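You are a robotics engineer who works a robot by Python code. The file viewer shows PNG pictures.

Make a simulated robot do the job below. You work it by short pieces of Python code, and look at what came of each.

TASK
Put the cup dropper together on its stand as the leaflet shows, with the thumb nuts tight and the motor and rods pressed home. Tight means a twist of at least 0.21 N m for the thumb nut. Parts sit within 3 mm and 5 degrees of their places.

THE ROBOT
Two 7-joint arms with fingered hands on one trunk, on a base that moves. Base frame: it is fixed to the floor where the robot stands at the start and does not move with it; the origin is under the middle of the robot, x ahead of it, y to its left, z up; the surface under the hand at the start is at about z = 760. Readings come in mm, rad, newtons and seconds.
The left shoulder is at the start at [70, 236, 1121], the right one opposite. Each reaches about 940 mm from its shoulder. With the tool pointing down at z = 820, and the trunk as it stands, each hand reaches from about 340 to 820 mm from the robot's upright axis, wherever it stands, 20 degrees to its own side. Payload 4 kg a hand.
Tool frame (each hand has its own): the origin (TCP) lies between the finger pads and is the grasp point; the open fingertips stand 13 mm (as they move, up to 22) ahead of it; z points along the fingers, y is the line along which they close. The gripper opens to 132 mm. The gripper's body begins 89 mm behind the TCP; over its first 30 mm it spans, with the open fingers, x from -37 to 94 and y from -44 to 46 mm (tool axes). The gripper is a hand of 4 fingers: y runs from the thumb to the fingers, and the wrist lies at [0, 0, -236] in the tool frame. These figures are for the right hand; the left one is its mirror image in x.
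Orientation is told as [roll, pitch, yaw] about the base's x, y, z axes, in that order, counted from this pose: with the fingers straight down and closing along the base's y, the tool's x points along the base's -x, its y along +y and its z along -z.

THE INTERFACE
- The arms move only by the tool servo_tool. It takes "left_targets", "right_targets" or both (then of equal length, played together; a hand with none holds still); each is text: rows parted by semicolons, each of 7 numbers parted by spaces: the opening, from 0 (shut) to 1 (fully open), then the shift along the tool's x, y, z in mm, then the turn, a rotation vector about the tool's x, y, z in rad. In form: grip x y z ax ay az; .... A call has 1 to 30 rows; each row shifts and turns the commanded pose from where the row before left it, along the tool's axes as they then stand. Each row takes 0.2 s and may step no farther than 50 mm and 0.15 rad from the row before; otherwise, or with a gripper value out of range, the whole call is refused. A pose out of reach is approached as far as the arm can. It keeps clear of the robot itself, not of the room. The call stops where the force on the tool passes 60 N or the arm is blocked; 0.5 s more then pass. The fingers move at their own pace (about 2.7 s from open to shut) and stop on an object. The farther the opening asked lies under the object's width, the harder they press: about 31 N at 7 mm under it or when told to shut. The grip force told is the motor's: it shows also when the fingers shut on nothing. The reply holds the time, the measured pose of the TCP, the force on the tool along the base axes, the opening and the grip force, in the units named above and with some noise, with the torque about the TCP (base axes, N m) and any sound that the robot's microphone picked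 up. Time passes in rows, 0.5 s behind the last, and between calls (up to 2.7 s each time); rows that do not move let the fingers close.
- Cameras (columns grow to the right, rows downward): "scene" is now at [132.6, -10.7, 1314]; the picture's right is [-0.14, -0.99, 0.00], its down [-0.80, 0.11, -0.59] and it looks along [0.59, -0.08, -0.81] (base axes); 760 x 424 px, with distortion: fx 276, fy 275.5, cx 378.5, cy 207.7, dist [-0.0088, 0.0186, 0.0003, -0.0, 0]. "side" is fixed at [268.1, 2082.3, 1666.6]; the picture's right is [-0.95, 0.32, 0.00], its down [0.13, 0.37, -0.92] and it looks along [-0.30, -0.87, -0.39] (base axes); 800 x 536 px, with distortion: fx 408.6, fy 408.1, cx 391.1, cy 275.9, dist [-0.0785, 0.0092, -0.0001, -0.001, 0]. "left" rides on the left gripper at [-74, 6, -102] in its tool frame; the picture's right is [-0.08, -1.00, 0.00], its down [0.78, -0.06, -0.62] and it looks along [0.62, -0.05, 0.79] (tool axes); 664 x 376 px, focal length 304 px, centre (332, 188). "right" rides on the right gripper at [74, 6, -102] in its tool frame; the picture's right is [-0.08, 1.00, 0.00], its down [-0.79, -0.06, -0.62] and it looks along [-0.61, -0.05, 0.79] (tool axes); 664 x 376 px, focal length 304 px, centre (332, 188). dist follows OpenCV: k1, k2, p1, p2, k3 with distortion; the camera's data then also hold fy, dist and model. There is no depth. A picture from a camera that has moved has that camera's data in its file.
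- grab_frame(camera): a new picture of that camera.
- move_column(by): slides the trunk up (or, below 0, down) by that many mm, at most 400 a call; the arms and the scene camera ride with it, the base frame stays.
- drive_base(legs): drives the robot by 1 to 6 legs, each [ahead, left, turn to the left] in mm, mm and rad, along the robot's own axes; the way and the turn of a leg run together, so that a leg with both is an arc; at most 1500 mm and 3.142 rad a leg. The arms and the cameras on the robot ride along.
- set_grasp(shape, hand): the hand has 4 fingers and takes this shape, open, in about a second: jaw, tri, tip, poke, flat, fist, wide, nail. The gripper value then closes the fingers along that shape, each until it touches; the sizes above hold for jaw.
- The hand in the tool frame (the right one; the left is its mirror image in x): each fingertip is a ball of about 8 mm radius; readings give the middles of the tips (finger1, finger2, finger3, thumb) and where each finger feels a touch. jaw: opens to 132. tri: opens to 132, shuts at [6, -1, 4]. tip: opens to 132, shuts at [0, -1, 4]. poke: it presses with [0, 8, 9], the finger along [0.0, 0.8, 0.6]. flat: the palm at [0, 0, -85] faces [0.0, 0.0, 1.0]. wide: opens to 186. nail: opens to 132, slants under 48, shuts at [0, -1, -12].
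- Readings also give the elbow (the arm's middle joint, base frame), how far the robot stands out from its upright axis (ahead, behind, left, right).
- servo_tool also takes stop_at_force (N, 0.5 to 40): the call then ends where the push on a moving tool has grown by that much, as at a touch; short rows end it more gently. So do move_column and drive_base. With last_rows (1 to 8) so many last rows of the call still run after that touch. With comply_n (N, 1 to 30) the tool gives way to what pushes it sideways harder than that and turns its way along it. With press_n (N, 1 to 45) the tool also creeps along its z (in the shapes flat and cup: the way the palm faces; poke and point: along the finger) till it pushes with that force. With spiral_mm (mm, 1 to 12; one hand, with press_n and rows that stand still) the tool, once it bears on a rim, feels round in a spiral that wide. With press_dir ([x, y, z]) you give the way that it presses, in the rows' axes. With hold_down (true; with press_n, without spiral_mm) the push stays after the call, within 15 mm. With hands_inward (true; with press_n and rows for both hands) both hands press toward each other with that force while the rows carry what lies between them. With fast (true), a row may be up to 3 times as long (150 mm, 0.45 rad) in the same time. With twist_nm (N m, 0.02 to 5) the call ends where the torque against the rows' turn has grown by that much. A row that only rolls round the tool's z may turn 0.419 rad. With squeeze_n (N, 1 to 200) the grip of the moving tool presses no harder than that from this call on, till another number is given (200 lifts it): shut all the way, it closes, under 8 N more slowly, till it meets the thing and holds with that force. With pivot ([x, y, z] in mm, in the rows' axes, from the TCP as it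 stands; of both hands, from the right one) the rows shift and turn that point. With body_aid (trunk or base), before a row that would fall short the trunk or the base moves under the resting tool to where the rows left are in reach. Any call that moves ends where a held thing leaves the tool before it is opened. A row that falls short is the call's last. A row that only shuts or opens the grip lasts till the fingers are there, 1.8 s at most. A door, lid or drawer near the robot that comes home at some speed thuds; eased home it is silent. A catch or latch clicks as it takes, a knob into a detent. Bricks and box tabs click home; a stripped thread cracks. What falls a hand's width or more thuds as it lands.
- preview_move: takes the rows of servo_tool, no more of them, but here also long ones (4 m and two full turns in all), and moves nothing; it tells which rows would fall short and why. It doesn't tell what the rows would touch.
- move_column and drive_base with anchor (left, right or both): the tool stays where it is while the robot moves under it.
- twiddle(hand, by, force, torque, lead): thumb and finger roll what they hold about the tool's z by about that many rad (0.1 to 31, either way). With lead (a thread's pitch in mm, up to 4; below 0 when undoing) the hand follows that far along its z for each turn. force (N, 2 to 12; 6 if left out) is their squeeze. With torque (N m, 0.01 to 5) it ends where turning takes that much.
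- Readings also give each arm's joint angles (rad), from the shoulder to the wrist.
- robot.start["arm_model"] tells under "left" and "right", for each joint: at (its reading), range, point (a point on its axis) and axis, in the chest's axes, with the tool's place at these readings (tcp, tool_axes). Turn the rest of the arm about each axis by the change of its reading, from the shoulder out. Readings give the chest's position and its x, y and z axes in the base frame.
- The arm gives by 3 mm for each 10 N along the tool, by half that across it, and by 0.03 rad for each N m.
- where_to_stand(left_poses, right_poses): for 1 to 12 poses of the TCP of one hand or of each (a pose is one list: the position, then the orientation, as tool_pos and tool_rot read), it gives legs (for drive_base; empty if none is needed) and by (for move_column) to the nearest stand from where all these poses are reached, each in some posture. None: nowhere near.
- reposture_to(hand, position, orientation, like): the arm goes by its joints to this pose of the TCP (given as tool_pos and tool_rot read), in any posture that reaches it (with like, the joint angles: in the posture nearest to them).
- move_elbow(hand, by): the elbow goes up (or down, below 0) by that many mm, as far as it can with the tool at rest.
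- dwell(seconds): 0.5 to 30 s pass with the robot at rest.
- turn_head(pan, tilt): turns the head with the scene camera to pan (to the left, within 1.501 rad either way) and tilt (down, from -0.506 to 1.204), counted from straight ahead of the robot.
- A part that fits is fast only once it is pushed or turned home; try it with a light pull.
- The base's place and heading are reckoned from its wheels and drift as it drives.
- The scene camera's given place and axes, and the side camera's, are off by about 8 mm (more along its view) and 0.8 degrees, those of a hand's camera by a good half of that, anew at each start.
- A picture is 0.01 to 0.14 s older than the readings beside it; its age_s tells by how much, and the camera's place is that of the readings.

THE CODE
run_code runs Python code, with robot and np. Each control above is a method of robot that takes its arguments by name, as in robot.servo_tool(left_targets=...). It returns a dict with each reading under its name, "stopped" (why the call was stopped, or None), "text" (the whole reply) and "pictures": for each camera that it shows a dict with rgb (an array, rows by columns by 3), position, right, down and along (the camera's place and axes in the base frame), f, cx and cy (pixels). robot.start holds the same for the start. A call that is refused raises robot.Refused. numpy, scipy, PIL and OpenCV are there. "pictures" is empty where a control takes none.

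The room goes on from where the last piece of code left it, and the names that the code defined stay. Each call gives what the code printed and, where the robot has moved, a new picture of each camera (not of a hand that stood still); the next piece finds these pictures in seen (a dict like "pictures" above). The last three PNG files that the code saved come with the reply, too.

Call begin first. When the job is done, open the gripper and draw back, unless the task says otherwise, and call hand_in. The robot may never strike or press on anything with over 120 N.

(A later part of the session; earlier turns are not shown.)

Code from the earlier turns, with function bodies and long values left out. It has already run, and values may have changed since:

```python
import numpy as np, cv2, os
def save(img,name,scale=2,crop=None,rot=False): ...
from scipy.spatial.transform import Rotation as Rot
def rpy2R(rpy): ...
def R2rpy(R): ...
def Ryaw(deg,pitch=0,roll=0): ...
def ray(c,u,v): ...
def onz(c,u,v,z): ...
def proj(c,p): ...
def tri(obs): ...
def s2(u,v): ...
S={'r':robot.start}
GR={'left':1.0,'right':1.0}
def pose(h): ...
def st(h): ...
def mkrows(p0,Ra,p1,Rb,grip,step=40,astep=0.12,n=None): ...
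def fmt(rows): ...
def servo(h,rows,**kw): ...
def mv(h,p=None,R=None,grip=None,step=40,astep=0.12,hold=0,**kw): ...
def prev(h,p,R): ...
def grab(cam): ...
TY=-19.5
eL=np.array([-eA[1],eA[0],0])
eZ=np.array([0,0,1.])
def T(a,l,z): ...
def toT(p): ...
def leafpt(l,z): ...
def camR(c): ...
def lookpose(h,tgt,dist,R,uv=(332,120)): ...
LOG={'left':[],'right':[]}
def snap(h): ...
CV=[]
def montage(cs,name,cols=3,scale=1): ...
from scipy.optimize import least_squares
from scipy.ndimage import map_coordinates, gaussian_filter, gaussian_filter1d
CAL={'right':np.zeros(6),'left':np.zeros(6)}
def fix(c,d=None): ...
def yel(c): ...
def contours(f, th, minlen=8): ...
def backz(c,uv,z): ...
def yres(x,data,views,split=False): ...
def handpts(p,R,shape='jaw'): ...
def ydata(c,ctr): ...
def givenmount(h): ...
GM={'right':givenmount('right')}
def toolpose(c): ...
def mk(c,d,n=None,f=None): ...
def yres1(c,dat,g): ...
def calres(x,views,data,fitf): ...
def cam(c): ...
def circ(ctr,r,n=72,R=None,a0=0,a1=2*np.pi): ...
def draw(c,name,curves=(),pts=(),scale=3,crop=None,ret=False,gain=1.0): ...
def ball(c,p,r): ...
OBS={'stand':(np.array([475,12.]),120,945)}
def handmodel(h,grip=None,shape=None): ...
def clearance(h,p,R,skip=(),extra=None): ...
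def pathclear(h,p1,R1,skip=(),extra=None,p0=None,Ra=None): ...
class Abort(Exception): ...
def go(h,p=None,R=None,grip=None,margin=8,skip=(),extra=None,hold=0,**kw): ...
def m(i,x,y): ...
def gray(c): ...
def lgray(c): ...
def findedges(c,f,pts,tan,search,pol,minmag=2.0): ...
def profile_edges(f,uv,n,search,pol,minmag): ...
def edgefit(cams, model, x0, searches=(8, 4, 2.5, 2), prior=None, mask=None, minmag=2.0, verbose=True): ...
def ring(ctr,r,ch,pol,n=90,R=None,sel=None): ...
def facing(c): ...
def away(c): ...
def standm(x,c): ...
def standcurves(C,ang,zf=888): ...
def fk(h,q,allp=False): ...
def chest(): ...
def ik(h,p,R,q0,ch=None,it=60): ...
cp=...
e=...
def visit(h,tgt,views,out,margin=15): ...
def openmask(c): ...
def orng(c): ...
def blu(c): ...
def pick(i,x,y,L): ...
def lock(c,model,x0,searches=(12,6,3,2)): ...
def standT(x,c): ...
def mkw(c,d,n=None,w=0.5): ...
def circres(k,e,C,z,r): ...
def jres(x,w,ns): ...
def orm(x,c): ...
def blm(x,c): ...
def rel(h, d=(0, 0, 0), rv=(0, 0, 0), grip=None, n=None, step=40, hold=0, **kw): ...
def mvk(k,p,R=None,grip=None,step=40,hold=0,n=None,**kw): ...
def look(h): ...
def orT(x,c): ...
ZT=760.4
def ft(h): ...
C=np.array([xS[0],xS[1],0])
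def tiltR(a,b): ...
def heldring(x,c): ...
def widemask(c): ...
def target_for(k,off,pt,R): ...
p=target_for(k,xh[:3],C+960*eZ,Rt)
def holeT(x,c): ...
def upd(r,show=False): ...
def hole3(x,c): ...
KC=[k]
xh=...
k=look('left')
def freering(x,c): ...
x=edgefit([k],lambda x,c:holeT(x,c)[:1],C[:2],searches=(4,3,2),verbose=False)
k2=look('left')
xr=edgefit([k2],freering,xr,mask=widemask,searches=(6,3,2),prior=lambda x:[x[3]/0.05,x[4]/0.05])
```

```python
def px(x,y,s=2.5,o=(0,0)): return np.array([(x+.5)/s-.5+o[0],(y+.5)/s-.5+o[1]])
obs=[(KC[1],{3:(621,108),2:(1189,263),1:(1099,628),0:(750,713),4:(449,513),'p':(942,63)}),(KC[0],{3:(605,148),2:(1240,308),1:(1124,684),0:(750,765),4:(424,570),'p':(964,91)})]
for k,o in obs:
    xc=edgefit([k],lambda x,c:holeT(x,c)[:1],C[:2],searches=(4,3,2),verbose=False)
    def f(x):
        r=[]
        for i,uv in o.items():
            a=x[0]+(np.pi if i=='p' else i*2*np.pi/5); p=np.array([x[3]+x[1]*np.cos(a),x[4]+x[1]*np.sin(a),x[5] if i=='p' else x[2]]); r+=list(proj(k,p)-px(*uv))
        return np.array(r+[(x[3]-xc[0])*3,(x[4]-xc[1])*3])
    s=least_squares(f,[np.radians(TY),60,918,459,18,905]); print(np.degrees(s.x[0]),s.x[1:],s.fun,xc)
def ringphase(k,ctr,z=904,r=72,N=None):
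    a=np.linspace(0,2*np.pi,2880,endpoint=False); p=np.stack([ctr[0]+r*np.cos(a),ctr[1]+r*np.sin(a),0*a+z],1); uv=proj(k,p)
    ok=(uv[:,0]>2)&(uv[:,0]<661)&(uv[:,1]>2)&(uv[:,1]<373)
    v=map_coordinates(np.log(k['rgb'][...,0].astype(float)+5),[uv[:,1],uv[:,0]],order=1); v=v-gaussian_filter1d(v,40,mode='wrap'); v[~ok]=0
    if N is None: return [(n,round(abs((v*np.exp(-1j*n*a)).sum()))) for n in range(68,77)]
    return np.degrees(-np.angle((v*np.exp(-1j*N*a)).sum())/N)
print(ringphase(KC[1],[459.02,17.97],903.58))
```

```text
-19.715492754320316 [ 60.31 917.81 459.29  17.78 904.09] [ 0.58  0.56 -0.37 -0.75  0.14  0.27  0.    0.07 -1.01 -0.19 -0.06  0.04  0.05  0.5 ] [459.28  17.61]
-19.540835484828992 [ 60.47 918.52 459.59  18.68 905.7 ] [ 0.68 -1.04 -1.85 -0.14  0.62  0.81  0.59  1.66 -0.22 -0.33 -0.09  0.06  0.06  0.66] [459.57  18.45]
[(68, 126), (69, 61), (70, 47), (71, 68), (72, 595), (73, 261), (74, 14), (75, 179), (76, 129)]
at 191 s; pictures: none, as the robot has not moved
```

```python
C=np.array([459.1,17.9,0]); SA=np.radians(-19.6); RP=60.2; ZP=918; ZPL=894
go('left',[470,150,1040],Ryaw(170)); go('left',[470,340,1040],Ryaw(180))
upd(robot.set_grasp(shape='jaw',hand='left')); GR['left']=1.0
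go('right',T(420,-150,960),Ryaw(TY))
ims=[]
for sh in ('jaw','tri','tip','nail'):
    upd(robot.set_grasp(shape=sh,hand='right')); print(sh,S['r']['right_fingertips'],S['r']['right_gripper_width'])
    for g in (0.42,0.27,0.1):
        servo('right',[[g,0,0,0,0,0,0]]*3); print('  ',g,S['r']['right_fingertips'],S['r']['right_gripper_width']); ims.append(grab('right'))
montage(ims,'a.png',3,0.9)
```

```text
jaw [[23.0, 73.9, 5.1], [0.4, 73.7, 4.2], [-23.7, 74.1, 4.8], [0.3, -75.2, 3.9]] 131.7
   0.42 [[23.6, 35.2, 4.7], [-0.6, 34.8, 4.8], [-23.1, 35.2, 5.0], [-0.2, -38.4, 3.5]] 55.6
   0.27 [[22.6, 24.4, 4.9], [0.7, 25.2, 5.6], [-22.1, 25.5, 5.0], [0.2, -27.0, 3.0]] 35.0
   0.1 [[23.3, 14.5, 5.4], [0.7, 14.9, 4.8], [-23.2, 13.8, 4.8], [0.7, -14.8, 2.6]] 11.4
tri [[23.5, 72.6, 5.4], [0.3, 71.8, 6.4], [-22.6, 98.7, -9.0], [-0.5, -71.0, 4.9]] 122.2
   0.42 [[23.4, 34.7, 5.2], [-0.5, 35.0, 5.7], [-23.5, 100.8, -10.9], [0.1, -38.2, 4.4]] 55.3
   0.27 [[22.8, 25.3, 4.6], [0.0, 24.7, 4.9], [-22.4, 103.4, -11.6], [0.1, -27.4, 4.3]] 35.5
   0.1 [[22.9, 13.1, 4.9], [0.5, 13.7, 5.1], [-22.4, 103.4, -11.6], [0.2, -14.8, 4.7]] 11.4
tip [[23.6, 94.2, -5.0], [0.4, 73.0, 6.3], [-22.4, 103.4, -11.6], [0.7, -70.6, 4.7]] 131.4
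   0.42 [[23.1, 101.2, -10.8], [-0.5, 34.4, 4.8], [-22.2, 100.3, -9.4], [0.2, -37.5, 3.2]] 55.2
   0.27 [[23.1, 97.7, -8.5], [-0.1, 26.2, 4.9], [-23.3, 102.7, -11.9], [0.2, -26.6, 4.1]] 35.0
   0.1 [[22.3, 102.4, -12.1], [0.3, 14.3, 5.4], [-23.6, 98.9, -9.0], [-0.1, -16.4, 3.7]] 12.9
nail [[22.3, 102.4, -12.1], [-0.4, 73.3, 5.5], [-23.6, 98.9, -9.0], [0.6, -71.1, 6.5]] 132.0
   0.42 [[23.1, 102.1, -12.1], [0.3, 35.4, -5.4], [-22.4, 103.0, -11.8], [0.3, -36.3, -6.1]] 54.2
   0.27 [[23.3, 102.7, -10.7], [0.2, 24.9, -11.5], [-22.6, 101.0, -11.3], [0.0, -27.8, -12.2]] 34.8
   0.1 [[23.4, 102.8, -12.8], [-0.5, 14.3, -10.7], [-23.8, 102.6, -12.9], [0.4, -16.2, -13.5]] 12.4
at 224 s; pictures: scene, right, left, side, a.png
```

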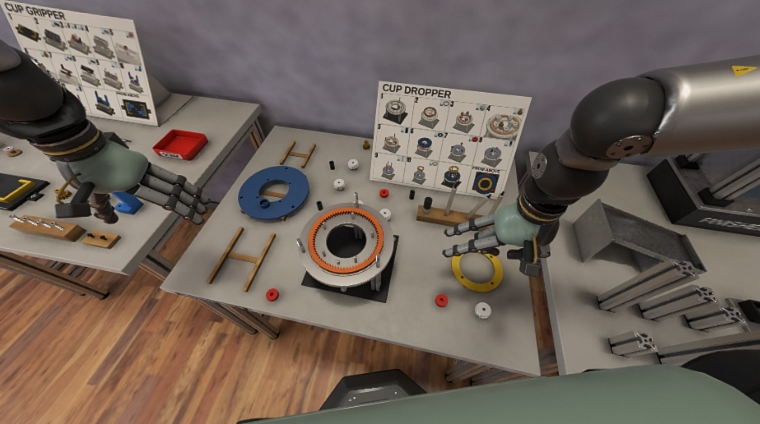

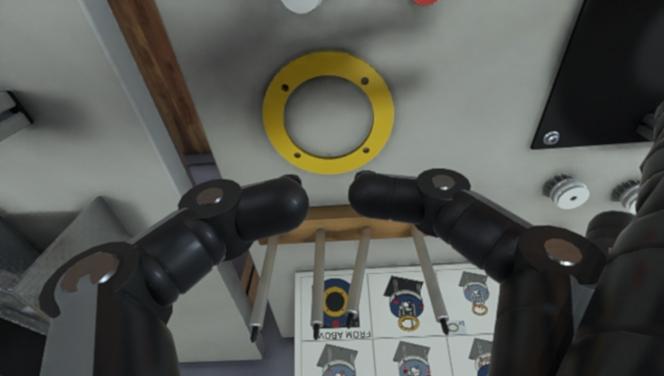

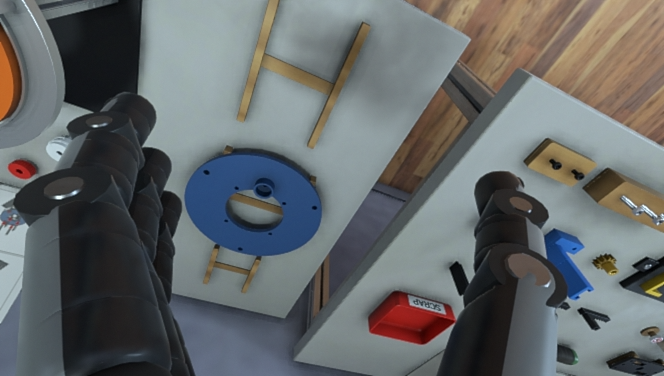

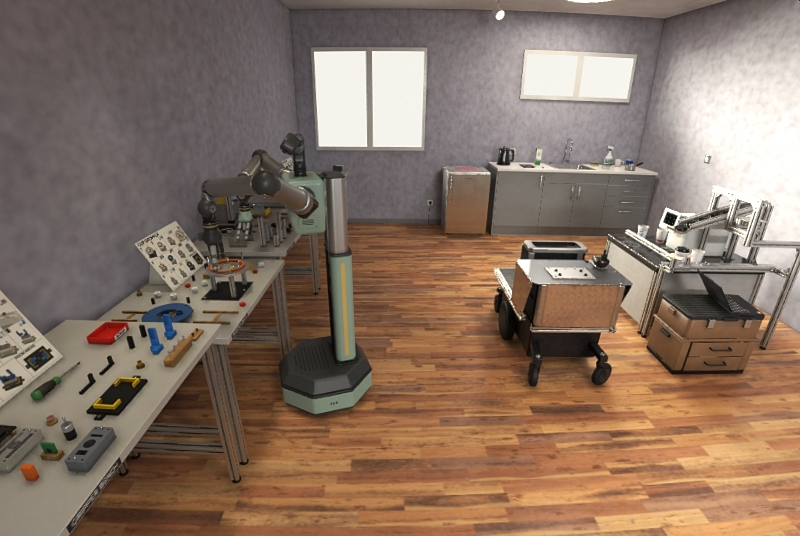

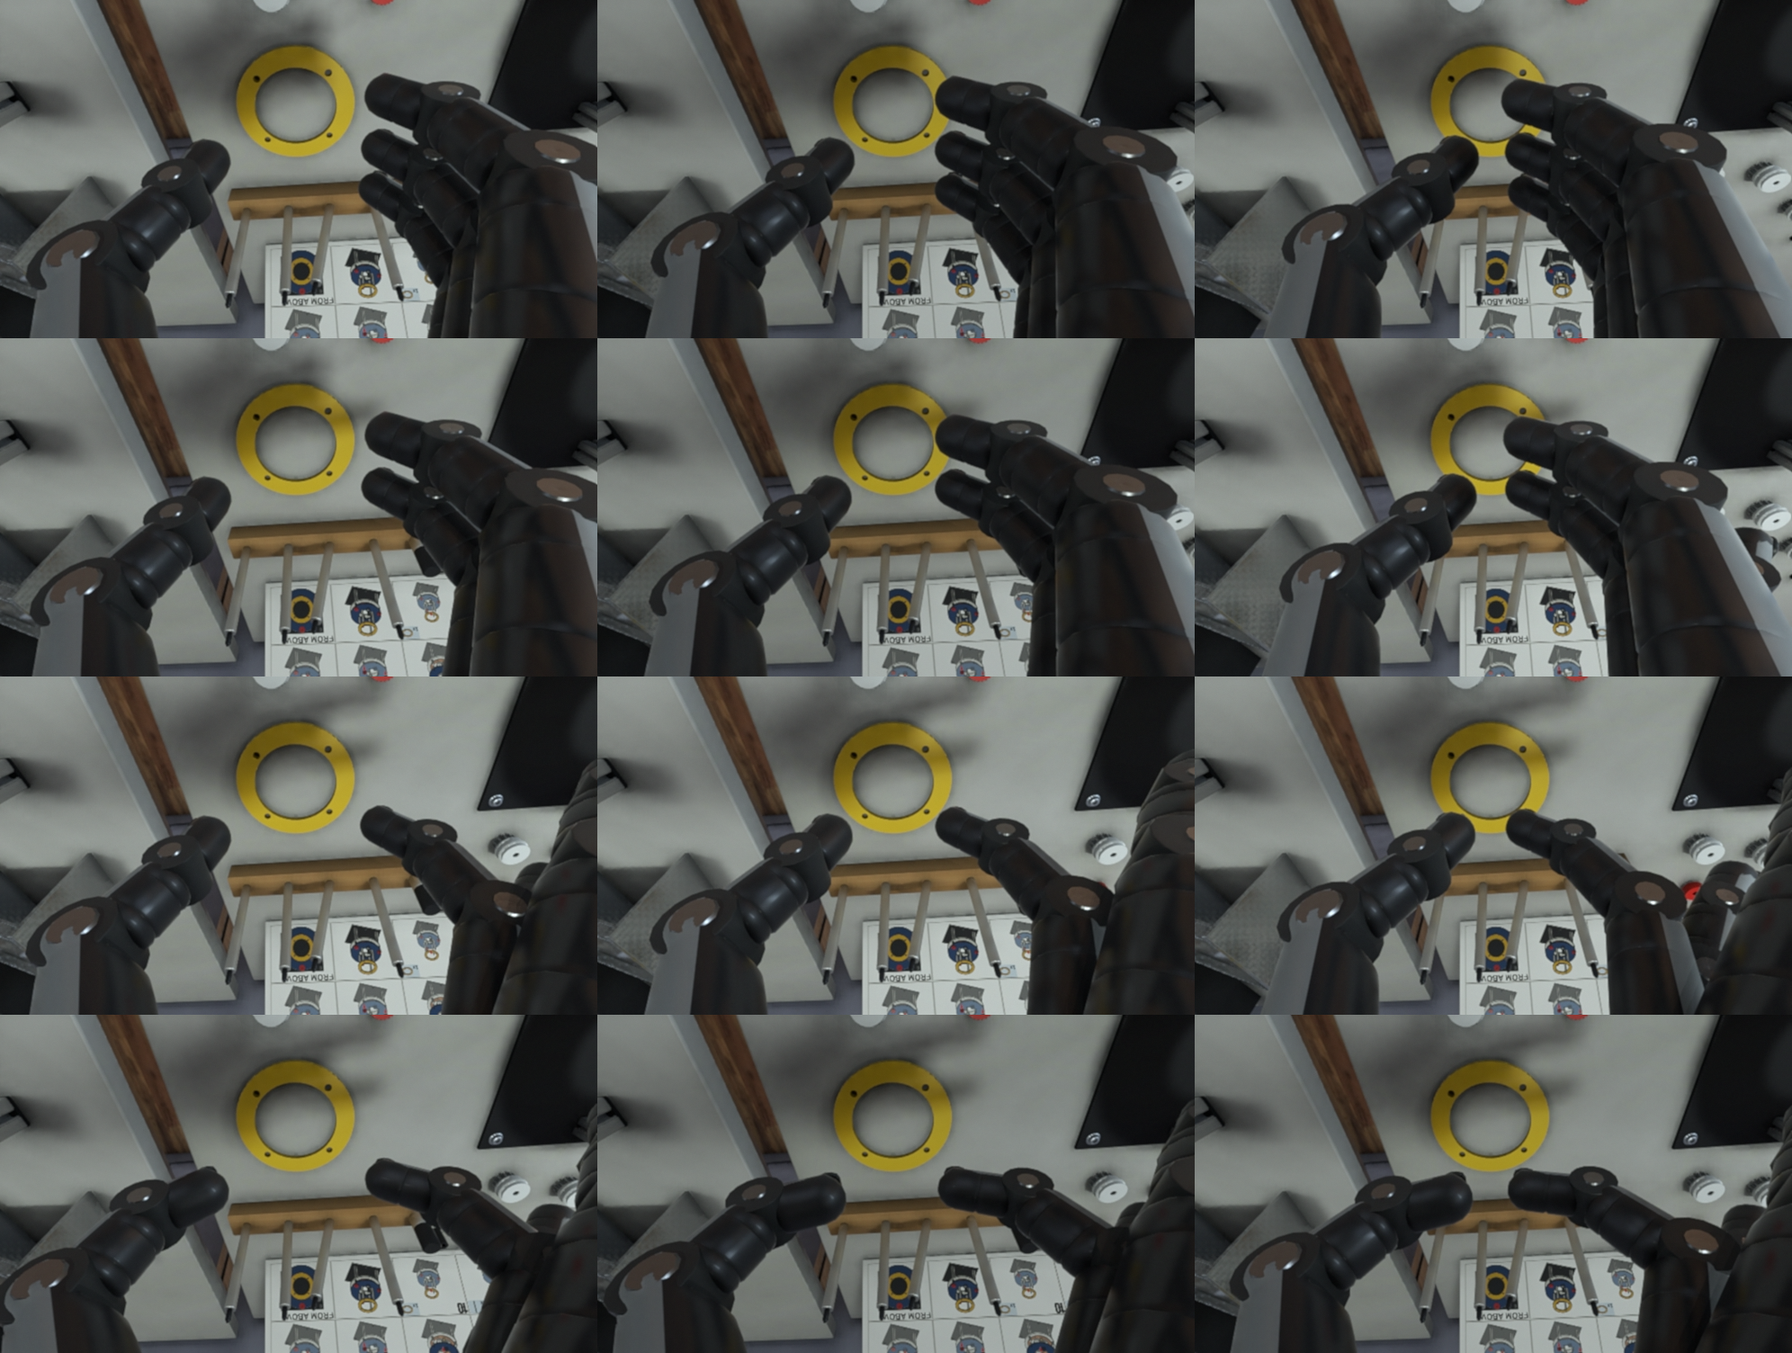

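```python
upd(robot.set_grasp(shape='jaw',hand='right')); GR['right']=1.0
k=cam(CV[2]); print(onz(k,312,78,788),onz(k,431,79,773))
G1=onz(k,312,78,788); N2=onz(k,431,79,773)
GV=[]
go('right',G1+[30,0,120],Ryaw(TY+10,10))
visit('right',G1-[0,0,12],[(TY+10,10,0,190,(332,150)),(TY+70,-5,0,185,(332,170)),(TY+90,-25,0,230,(332,180)),(TY-50,-5,0,185,(332,170)),(TY-80,-25,0,230,(332,180))],GV)
def crop(k,p,half=45,scale=5,curves=(),pts=(),gain=1.2):
    u,v=proj(k,p); u=int(np.clip(u,half,664-half)); v=int(np.clip(v,half,376-half))
    return draw(k,None,curves,pts,scale,(u-half,v-half,u+half,v+half),True,gain)
montage([crop(cam(c),G1-[0,0,12],55,5) for c in GV],'a.png',3)
```

```text
[ 295.56 -279.86  788.  ] [ 331.72 -191.2   773.  ]
-69.5 -5 right hand would fall short: row 9, 10, 11, 12, 13, 14, 15, 16, 17, 18, 19, 20, 21 (row 9: joint 3, 4 at its end (1 is at the shoulder); sho
-99.5 -25 right hand would fall short: row 7, 8, 9, 10, 11, 12, 13, 14, 15, 16, 17, 18, 19, 20, 21, 22, 23, 24, 25 (row 7: joint 3, 4 at its end (1 is
at 233 s; pictures: scene, right, side, a.png
```

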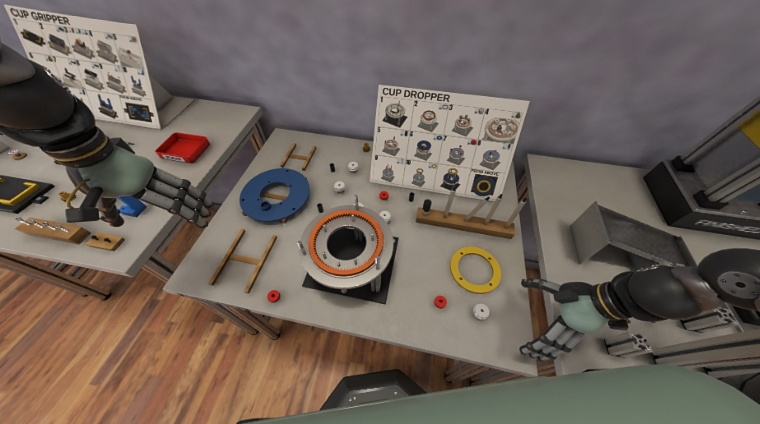

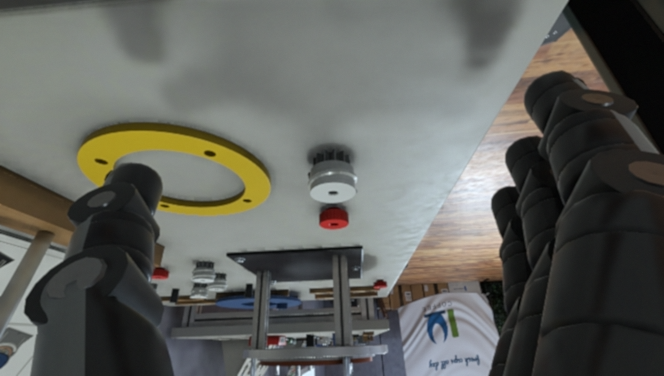

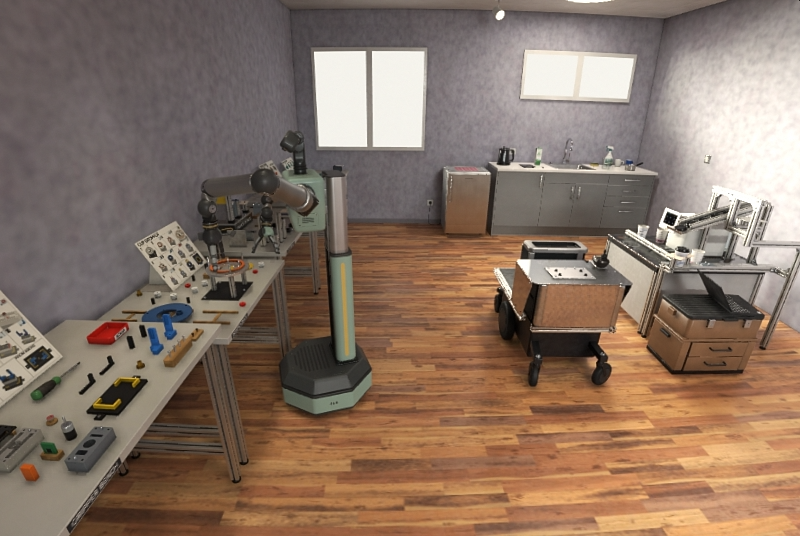

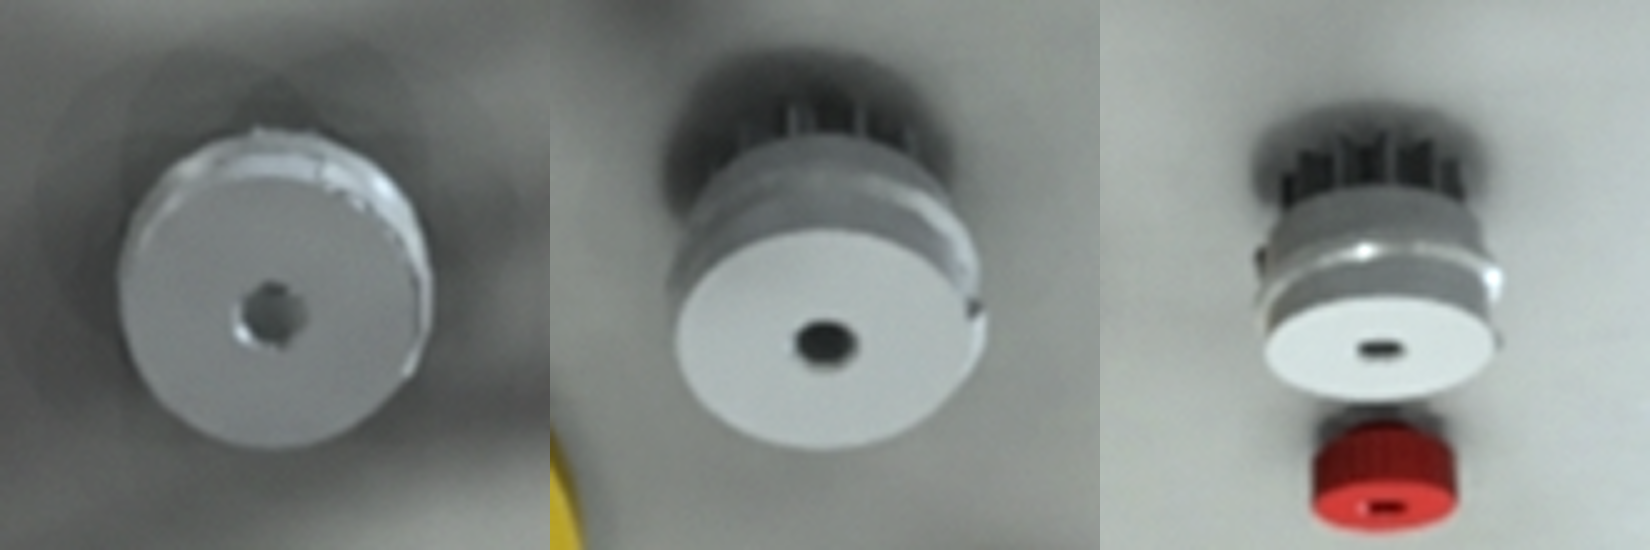

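```python
print(toT(pose('right')[0]))
go('right',G1+[20,0,110],Ryaw(TY+30))
_clear0=clearance
def clearance(h,p,R,skip=(),extra=None):
    out=_clear0(h,p,R,skip,extra); M=handmodel(h); W=p+M[:,:3]@R.T; l=W@eL
    out['rbench']=(np.hypot(np.maximum(l-BENCH[0],0),np.maximum(W[:,2]-1020,0))-M[:,3]).min()
    out['lbench']=(np.hypot(np.maximum(BENCH[1]-l,0),np.maximum(W[:,2]-860,0))-M[:,3]).min()
    return {k:v for k,v in out.items() if k not in skip}
BENCH=[-370,640]
KG=[cam(c) for c in GV]
def cp(i,k,x,y,p,half=55,s=5):
    u,v=proj(k,p); u=int(np.clip(u,half,664-half)); v=int(np.clip(v,half,376-half)); return (k,*px(x-i*2*half*s,y,s,(u-half,v-half)))
p,e=tri([cp(0,KG[0],271,315,G1-[0,0,12]),cp(1,KG[1],826,343,G1-[0,0,12]),cp(2,KG[2],1380,349,G1-[0,0,12])]); print(p,e)
def gtop(x,c): return [ring(x[:3],x[3],gray,0,n=48,sel=away(c)),ring(x[:3],x[4],gray,1,n=24)]
xg=edgefit(KG,gtop,[*p,17,3.3],searches=(3,2)); print(xg)
def gearcurves(p,zb):
    return [(circ(p,xg[3]),0),(circ(p,xg[4]),0),(circ([p[0],p[1],zb+11],xg[3]),1),(circ([p[0],p[1],zb],14),2)]
montage([crop(k,G1-[0,0,12],55,5,gearcurves(xg[:3],ZT)) for k in KG],'a.png',3)
def redc(c):
    a=c['rgb'].astype(float); return 100*(a[...,0]-a[...,1])/(a.mean(2)+15)
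KY=[cam(c) for c in CV]
def ntop(x,c): return [ring(x[:3],x[3],redc,-1,n=48,sel=away(c)),ring([x[0],x[1],x[4]],x[3],redc,-1,n=48,sel=facing(c))]
xn=edgefit([KY[2],KY[5],KY[6],KY[7],KG[2]],ntop,[*N2,15,ZT],searches=(5,3,2)); print(xn)
montage([crop(k,N2,40,6,[circ(xn[:3],xn[3]),circ(xn[:3],4),circ([xn[0],xn[1],xn[4]],xn[3])]) for k in (KY[5],KY[10],KG[2])],'b.png',3)
```

```text
[ 368.15 -256.84  825.9 ]
Traceback (most recent call last):
  File "code44", line 3, in <module>
    go('right',G1+[20,0,110],Ryaw(TY+30))
    ~~^^^^^^^^^^^^^^^^^^^^^^^^^^^^^^^^^^^
  File "code20", line 43, in go
    if 'every row' not in t: raise Abort(t)
                             ^^^^^^^^^^^^^^
Abort: right hand would fall short: row 6, 7, 8, 9 (row 6: joint 4 at its end (1 is at the shoulder); short by 7.0 mm and 0.052 rad; another posture of the arm reaches the last pose; with body_aid the robot looks for a place from which the rows are in reach)
at 233 s; pictures: scene, side
```

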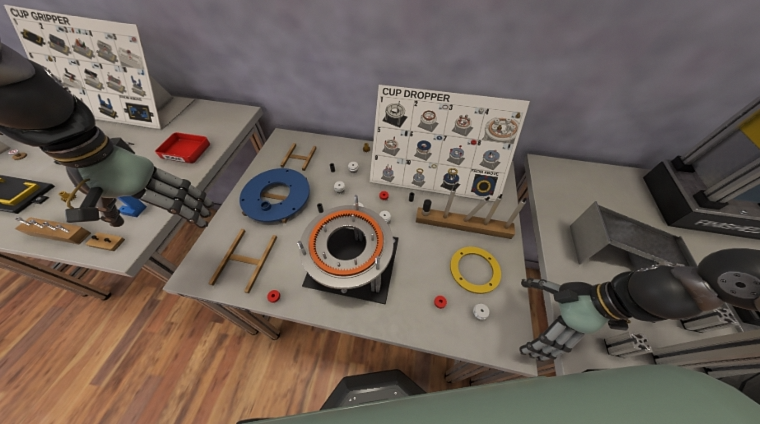

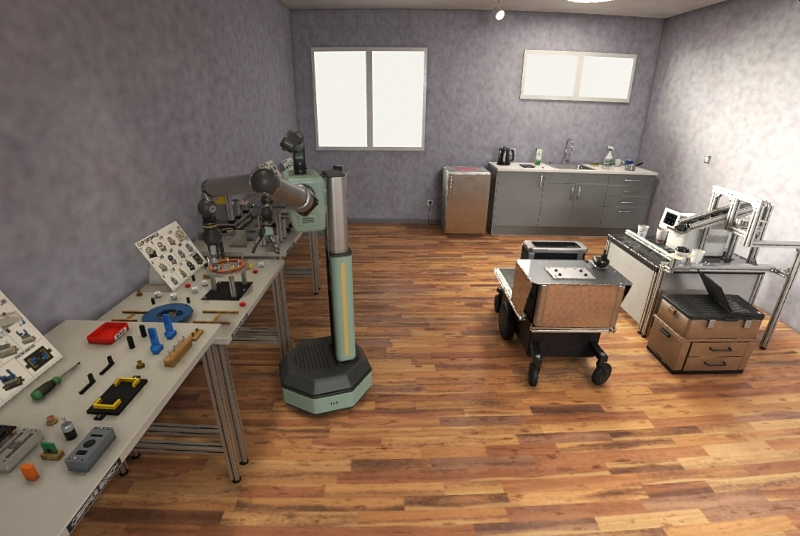

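```python
go('right',G1+[70,0,90],Ryaw(TY+30))
_clear0=clearance
def clearance(h,p,R,skip=(),extra=None):
    out=_clear0(h,p,R,skip,extra); M=handmodel(h); W=p+M[:,:3]@R.T; l=W@eL
    out['rbench']=(np.hypot(np.maximum(l-BENCH[0],0),np.maximum(W[:,2]-1020,0))-M[:,3]).min()
    out['lbench']=(np.hypot(np.maximum(BENCH[1]-l,0),np.maximum(W[:,2]-860,0))-M[:,3]).min()
    return {k:v for k,v in out.items() if k not in skip}
BENCH=[-370,640]
KG=[cam(c) for c in GV]
def cp(i,k,x,y,p,half=55,s=5):
    u,v=proj(k,p); u=int(np.clip(u,half,664-half)); v=int(np.clip(v,half,376-half)); return (k,*px(x-i*2*half*s,y,s,(u-half,v-half)))
p,e=tri([cp(0,KG[0],271,315,G1-[0,0,12]),cp(1,KG[1],826,343,G1-[0,0,12]),cp(2,KG[2],1380,349,G1-[0,0,12])]); print(p,e)
def gtop(x,c): return [ring(x[:3],x[3],gray,0,n=48,sel=away(c)),ring(x[:3],x[4],gray,1,n=24)]
xg=edgefit(KG,gtop,[*p,17,3.3],searches=(3,2)); print(xg)
def gearcurves(p,zb):
    return [(circ(p,xg[3]),0),(circ(p,xg[4]),0),(circ([p[0],p[1],zb+11],xg[3]),1),(circ([p[0],p[1],zb],14),2)]
montage([crop(k,G1-[0,0,12],55,5,gearcurves(xg[:3],ZT)) for k in KG],'a.png',3)
def redc(c):
    a=c['rgb'].astype(float); return 100*(a[...,0]-a[...,1])/(a.mean(2)+15)
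KY=[cam(c) for c in CV]
def ntop(x,c): return [ring(x[:3],x[3],redc,-1,n=48,sel=away(c)),ring([x[0],x[1],x[4]],x[3],redc,-1,n=48,sel=facing(c))]
xn=edgefit([KY[2],KY[5],KY[6],KY[7],KG[2]],ntop,[*N2,15,ZT],searches=(5,3,2)); print(xn)
montage([crop(k,N2,40,6,[circ(xn[:3],xn[3]),circ(xn[:3],4),circ([xn[0],xn[1],xn[4]],xn[3])]) for k in (KY[5],KY[10],KG[2])],'b.png',3)
```

```text
[ 295.41 -280.64  787.3 ] [0.1013812634792008, 0.19076964655323972, 0.15848473883208145]
  n/med [(52, 0.24), (50, 0.33), (49, 0.31)]
[ 295.48 -280.47  787.22   16.21    3.21]
  n/med [(48, 0.36), (48, 0.8), (48, 0.21), (48, 0.2), (48, 0.2)]
[ 331.96 -192.97  775.42   13.86  765.35]
at 236 s; pictures: scene, right, side, a.png, b.png
```

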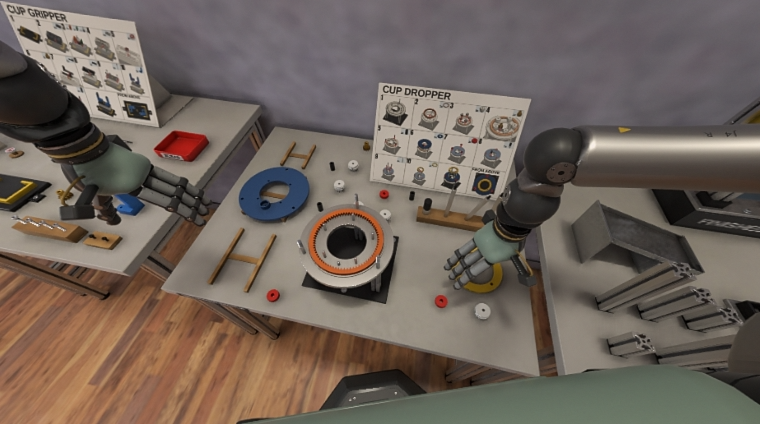

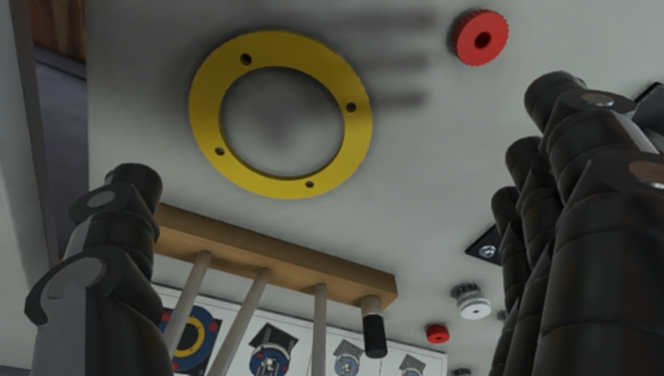

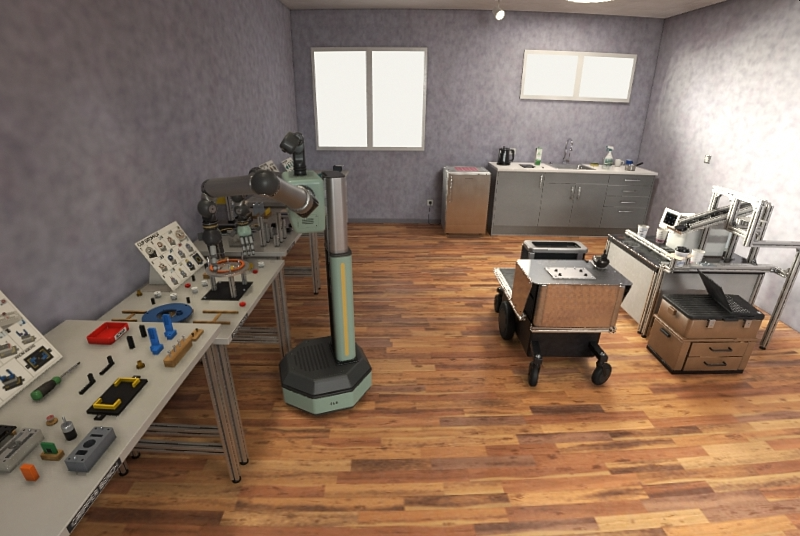

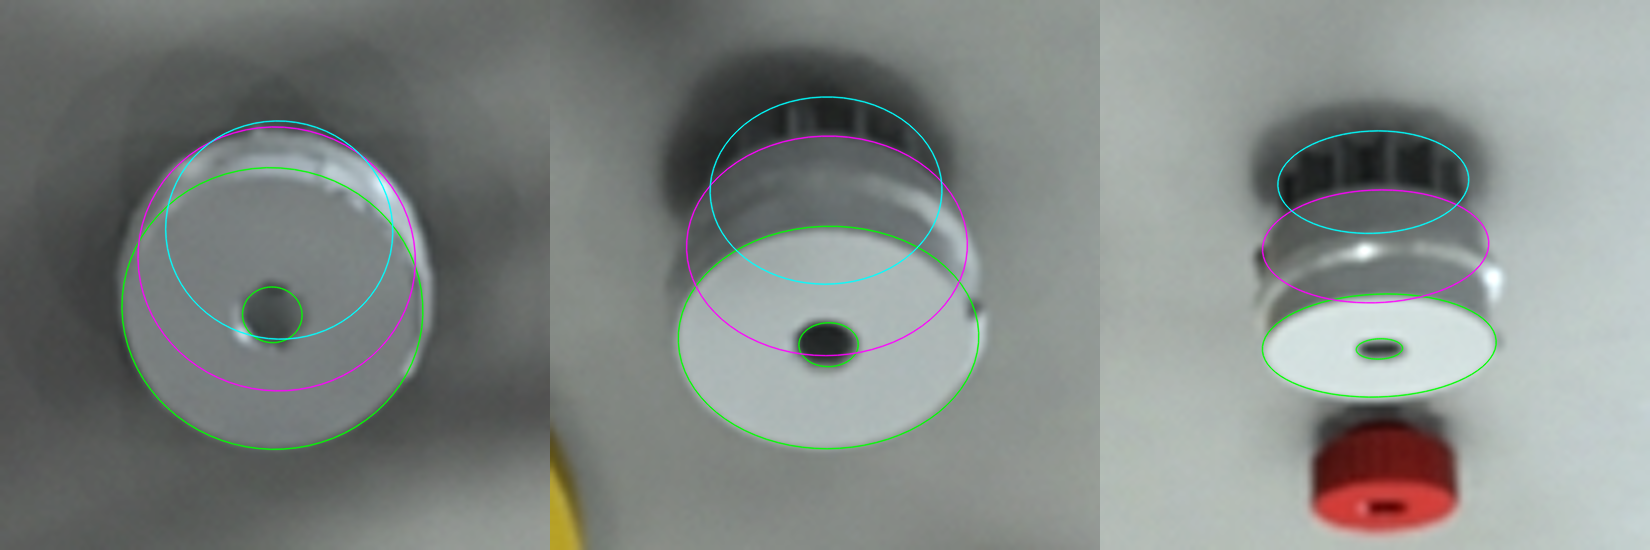

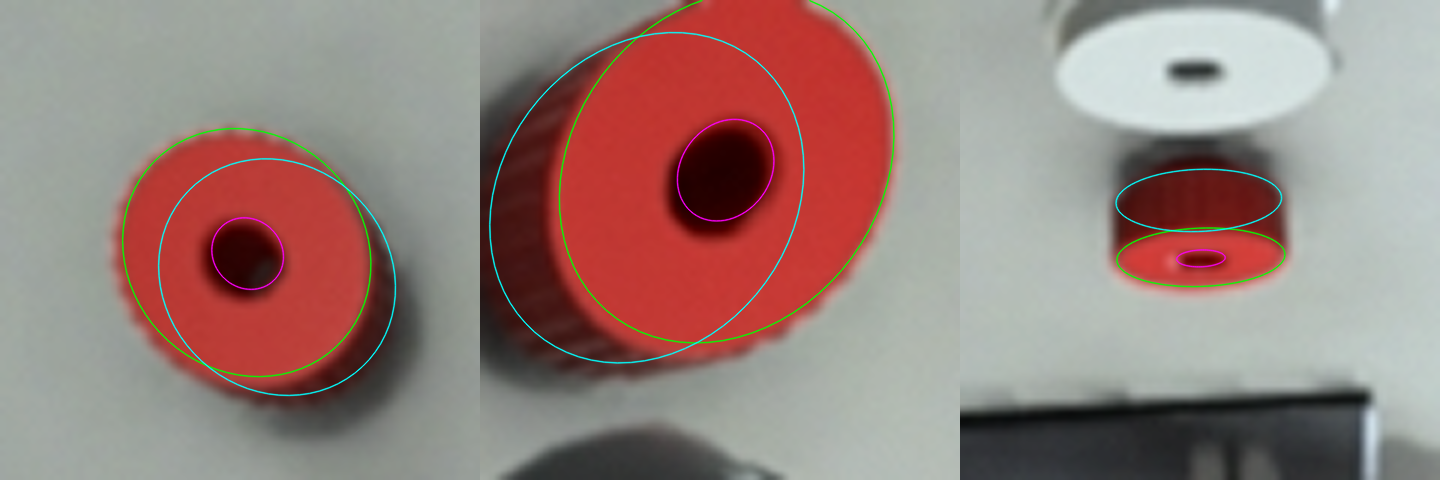

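```python
def toolcam(h):
    t,M=GM[h]; d=CAL[h]; o={'h':h,'f':304.3,'cx':332.,'cy':188.,'position':t+M@d[:3]}
    o['right'],o['down'],o['along']=(M@Rot.from_rotvec(d[3:6]).as_matrix()).T; return o
tc=toolcam('right')
def onx(c,u,v,x):
    o,d=ray(c,u,v); return o+d*(x-o[0])/d[0]
for n,(x,y),ox,oy,X in [('tip.42 fDIP',(433,830),0,676,10),('tip.42 fPIP',(511,903),0,676,11),('tip.42 tDIP',(171,852),0,676,11),('tip.42 tPIP',(82,921),0,676,12),('tip.27 fDIP',(1010,830),597,676,10),('tip.27 fPIP',(1087,897),597,676,11),('tip.27 tDIP',(795,851),597,676,11),('tip.27 tPIP',(690,915),597,676,12),('tip.1 fDIP',(1576,830),1194,676,10),('tip.1 fPIP',(1652,895),1194,676,11),('tip.1 tDIP',(1413,843),1194,676,11),('tip.1 tPIP',(1323,907),1194,676,12),('nail fDIP',(1625-0,1178),1194,1014,10),('nail tDIP',(1380,1194),1194,1014,11)]:
    print(n,onx(tc,(x-ox)/.9,(y-oy)/.9,X))
```

```text
tip.42 fDIP [ 10.    47.31 -14.  ]
tip.42 fPIP [ 11.    53.19 -46.53]
tip.42 tDIP [ 11.   -41.3  -18.31]
tip.42 tPIP [ 12.   -54.06 -46.17]
tip.27 fDIP [ 10.    40.92 -13.28]
tip.27 fPIP [ 11.    49.44 -44.39]
tip.27 tDIP [ 11.   -31.86 -18.69]
tip.27 tPIP [ 12.   -52.19 -44.4 ]
tip.1 fDIP [ 10.    30.77 -12.13]
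tip.1 fPIP [ 11.    42.24 -43.24]
tip.1 tDIP [ 11.   -25.56 -14.96]
tip.1 tPIP [ 12.   -43.43 -42.32]
nail fDIP [ 10.    44.68 -19.3 ]
nail tDIP [ 11.   -35.24 -20.95]
at 236 s; pictures: none, as the robot has not moved
```

```python
def handmodel(h,tips=None):
    if tips is None: tips=HT.get(h)
    if tips is None: tips=np.array(S['r'][h+'_fingertips'],float)
    sx=1 if h=='right' else -1; pts=[]
    for k,t in enumerate(np.array(tips,float)):
        sg=-1 if k==3 else 1; y=abs(t[1]); x=t[0]
        if k<3:
            dip=[x,np.interp(y,[14,35,74,103],[30,47,76,92]),np.interp(y,[14,74,103],[-12,-19,-33])]; pip=[x,np.interp(y,[14,35,74,103],[42,53,66,72]),np.interp(y,[14,74,103],[-43,-50,-58])]; rr=[8,9.5,11,13]
        else:
            dip=[x,-np.interp(y,[16,27,38,76,103],[25,32,41,72,90]),np.interp(y,[16,27,76,103],[-15,-18,-19,-35])]; pip=[x,-np.interp(y,[16,27,38,76,103],[43,52,55,68,74]),np.interp(y,[16,76,103],[-42,-48,-58])]; rr=[9,10.5,12.5,14]
        ch=np.array([[*t,rr[0]],[*dip,rr[1]],[*pip,rr[2]],[x,sg*33,-88,rr[3]]])
        for i in range(3):
            for a in np.linspace(0,1,5)[:-1]: pts.append(ch[i]*(1-a)+ch[i+1]*a)
    pts+=[[0,0,-125,50],[sx*76,6,-108,24],[sx*55,0,-125,24],[0,0,-180,50],[0,0,-236,58]]
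    return np.array(pts)
HT={}
def tipsfor(shape,w,h='right'):
    s=1 if h=='right' else -1; f=w/2+8; t=-(w/2+9)
    if shape=='tip': return np.array([[23*s,103,-11],[0,f,5],[-23*s,103,-11],[0,t,4]])
    return np.array([[23*s,f,5],[0,f,5],[-23*s,f,5],[0,t,4]])
def SP(r,deg,z=0): a=SA+np.radians(deg); return np.array([C[0]+r*np.cos(a),C[1]+r*np.sin(a),z])
PIN=[SP(RP,72*i) for i in range(5)]; PINP=SP(RP,180); RQ=97
POST=[SP(RQ,120*i) for i in range(3)]
OBS={k:v for k,v in OBS.items() if k.startswith('rod') or k in('motor','blue')}
OBS['stand']=(C[:2],109,898); OBS['ring']=(C[:2],84.5,904.5)
for i in range(3): OBS['post%d'%i]=(POST[i][:2],4.5,949)
for i in range(5): OBS['pin%d'%i]=(PIN[i][:2],3,919)
OBS['yellow']=(np.array([408,-310.]),66,767)
PARTS={'g1':np.array([295.5,-280.5]),'n2':np.array([332,-193.]),'n1':np.array([400,215.]),'n3':np.array([686,-101.]),'gR':np.array([598.4,-90.7]),'gL':np.array([637,-15.]),'g2':np.array([732,36.]),'g3':np.array([815,-15.]),'s1':np.array([836,59.]),'s2':np.array([669,-187.7]),'s3':np.array([660,100.]),'pn':np.array([915,-72.])}
for n,p in PARTS.items(): OBS[n]=(p,{'g':18,'n':15,'s':8,'p':14}[n[0]],{'g':788,'n':776,'s':790,'p':790}[n[0]])
def yawscan(h,p,shape,w,skip=(),yaws=range(-180,180,15),extraobs={}):
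    HT[h]=tipsfor(shape,w,h); old=dict(OBS); OBS.update(extraobs); out=[]
    for y in yaws:
        o=clearance(h,np.array(p,float),Ryaw(y),skip); k=min(o,key=o.get); out.append('%d:%d%s'%(y,o[k],'' if o[k]>6 else '('+k+')'))
    del HT[h]; OBS.clear(); OBS.update(old); return ' '.join(out)
for i in range(5):
    ex={'pin%d'%j:(PIN[j][:2],18,921) for j in range(5) if j!=i}
    print(i,PIN[i][:2],yawscan('right',PIN[i]+919*eZ,'tip',46,('pin%d'%i,'ring','stand'),extraobs=ex))
```

```text
0 [515.81  -2.29] -180:12 -165:9 -150:11 -135:2(post0) -120:-6(post0) -105:-8(post0) -90:0(post0) -75:8 -60:9 -45:10 -30:15 -15:15 0:8 15:5(pin1) 30:1(pin2) 45:1(pin2) 60:-8(post0) 75:-10(post0) 90:-2(post0) 105:1(pin3) 120:5(pin4) 135:6 150:12 165:18
1 [495.83  65.6 ] -180:1(pin4) -165:-4(post0) -150:2(post0) -135:-8(post0) -120:5(post0) -105:11 -90:9 -75:12 -60:18 -45:26 -30:25 -15:18 0:12 15:9 30:6 45:9 60:6 75:7 90:5(pin2) 105:1(pin3) 120:1(pin3) 135:1(pin3) 150:1(pin4) 165:1(pin4)
2 [425.09  67.57] -180:0(post1) -165:2(pin4) -150:1(pin4) -135:1(pin0) -120:1(pin0) -105:1(pin0) -90:5(pin1) -75:8 -60:15 -45:6 -30:-6(post1) -15:-10(post1) 0:1(post1) 15:13 30:24 45:24 60:16 75:11 90:9 105:12 120:16 135:4(post1) 150:-6(post1) 165:-10(post1)
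3 [401.35   0.9 ] -180:1(post2) -165:13 -150:10 -135:5(pin4) -120:5(pin4) -105:1(pin0) -90:2(pin0) -75:1(pin0) -60:1(pin1) -45:1(pin1) -30:-6(post2) -15:-10(post2) 0:0(post2) 15:11 30:14 45:10 60:10 75:14 90:21 105:27 120:18 135:6 150:-5(post2) 165:-10(post2)
4 [457.42 -42.28] -180:29 -165:21 -150:14 -135:10 -120:10 -105:13 -90:-8(post0) -75:6 -60:-9(post0) -45:4(pin1) -30:1(pin1) -15:1(pin1) 0:1(pin1) 15:2(pin2) 30:1(pin2) 45:5(pin3) 60:5(pin3) 75:6 90:9 105:6 120:9 135:10 150:15 165:22
at 236 s; pictures: none, as the robot has not moved
```

```python
def snap(h):
    r=upd(robot.dwell(seconds=0.5)); c=grab(h); c=dict(c); c['h']=h; c['tp']=np.array(r[h+'_tool_pos']); c['tR']=rpy2R(r[h+'_tool_rot']); c['tips']=np.array(r[h+'_fingertips'])
    LOG[h].append((c['tp'],c['tR'],np.array(c['position']),camR(c)))
    return c
def sphmask(c,W,rad,m=None,grow=1.0):
    if m is None: m=np.ones((376,664),np.uint8)
    for w,r in zip(W,rad):
        d=w-c['position']; z=d@c['along']
        if z<r+8: continue
        n=np.linalg.norm(d); e=d/n; a=np.cross(e,[0.3,0.5,0.1]);a/=np.linalg.norm(a)
        p=circ(w,(r+grow)*n/np.sqrt(max(n*n-(r+grow)**2,1)),16,np.stack([a,np.cross(e,a),e],1))
        if ((p-c['position'])@c['along']).min()<5: continue
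        cv2.fillConvexPoly(m,np.clip(proj(c,p),-3000,3000).astype(np.int32),0)
    return m
def handmask(c,extra=None):
    key='_m'
    if key not in c:
        M=handmodel(c['h'],c['tips'])[:-5]; c[key]=sphmask(c,c['p']+M[:,:3]@c['R'].T,M[:,3],grow=1.5)
    m=c[key].copy()
    if extra is not None: extra=np.array(extra,float); m=sphmask(c,extra[:,:3],extra[:,3],m)
    return m>0
def gw(w,shape='tip'): return float(np.clip(w/132.,0,1))
def setgrip(h,w,n=3,**kw): return servo(h,[[gw(w),0,0,0,0,0,0]]*n,**kw)
GTOP=787.0; GRAD=16.2; GH=26.4
def fitgear(k,p0,searches=(8,4,2.5,2),z=None):
    z=GTOP if z is None else z
    def mdl(x,c): P_=np.array([x[0],x[1],z]); return [ring(P_,GRAD,gray,0,n=48,sel=away(c)),ring(P_,3.2,lgray,1,n=24)]
    # start from the dark hole
    u,v=proj(k,[p0[0],p0[1],z]); g=np.log(gray(k)+8); d=gaussian_filter(g,9)-gaussian_filter(g,3.0)
    yy,xx=np.mgrid[:376,:664]; d[(xx-u)**2+(yy-v)**2>searches[0]**2*4]=-9; v,u=np.unravel_index(d.argmax(),d.shape)
    x=edgefit([k],mdl,onz(k,u,v,z)[:2],searches[1:],mask=handmask); return np.array([x[0],x[1],z])
upd(robot.set_grasp(shape='tip',hand='right')); GR['right']=1.0; setgrip('right',54)
g=np.array([*PARTS['g1'],GTOP]); Rg=Ryaw(0)
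print(yawscan('right',g-1.5*eZ,'tip',54,('g1','table')))
Rg=Ryaw(60)
go('right',g+[10,0,45],Rg,hold=1); k=look('right'); g=fitgear(k,g); print(g)
mvk(k,g+18*eZ,Rg,hold=2); k=look('right'); g=fitgear(k,g); print(g,k['p'])
draw(k,'a.png',gearcurves(g,ZT),scale=3,crop=(130,20,530,300),gain=1.3)
```

```text
-180:39 -165:30 -150:21 -135:17 -120:13 -105:12 -90:13 -75:17 -60:21 -45:13 -30:12 -15:12 0:13 15:28 30:22 45:16 60:12 75:11 90:12 105:16 120:22 135:30 150:35 165:35
  n/med [(50, 0.26)]
[ 295.38 -280.71  787.  ]
  n/med [(49, 0.17)]
[ 295.82 -280.08  787.  ] [ 295.3  -280.99  803.68]
at 244 s; pictures: scene, right, side, a.png
```

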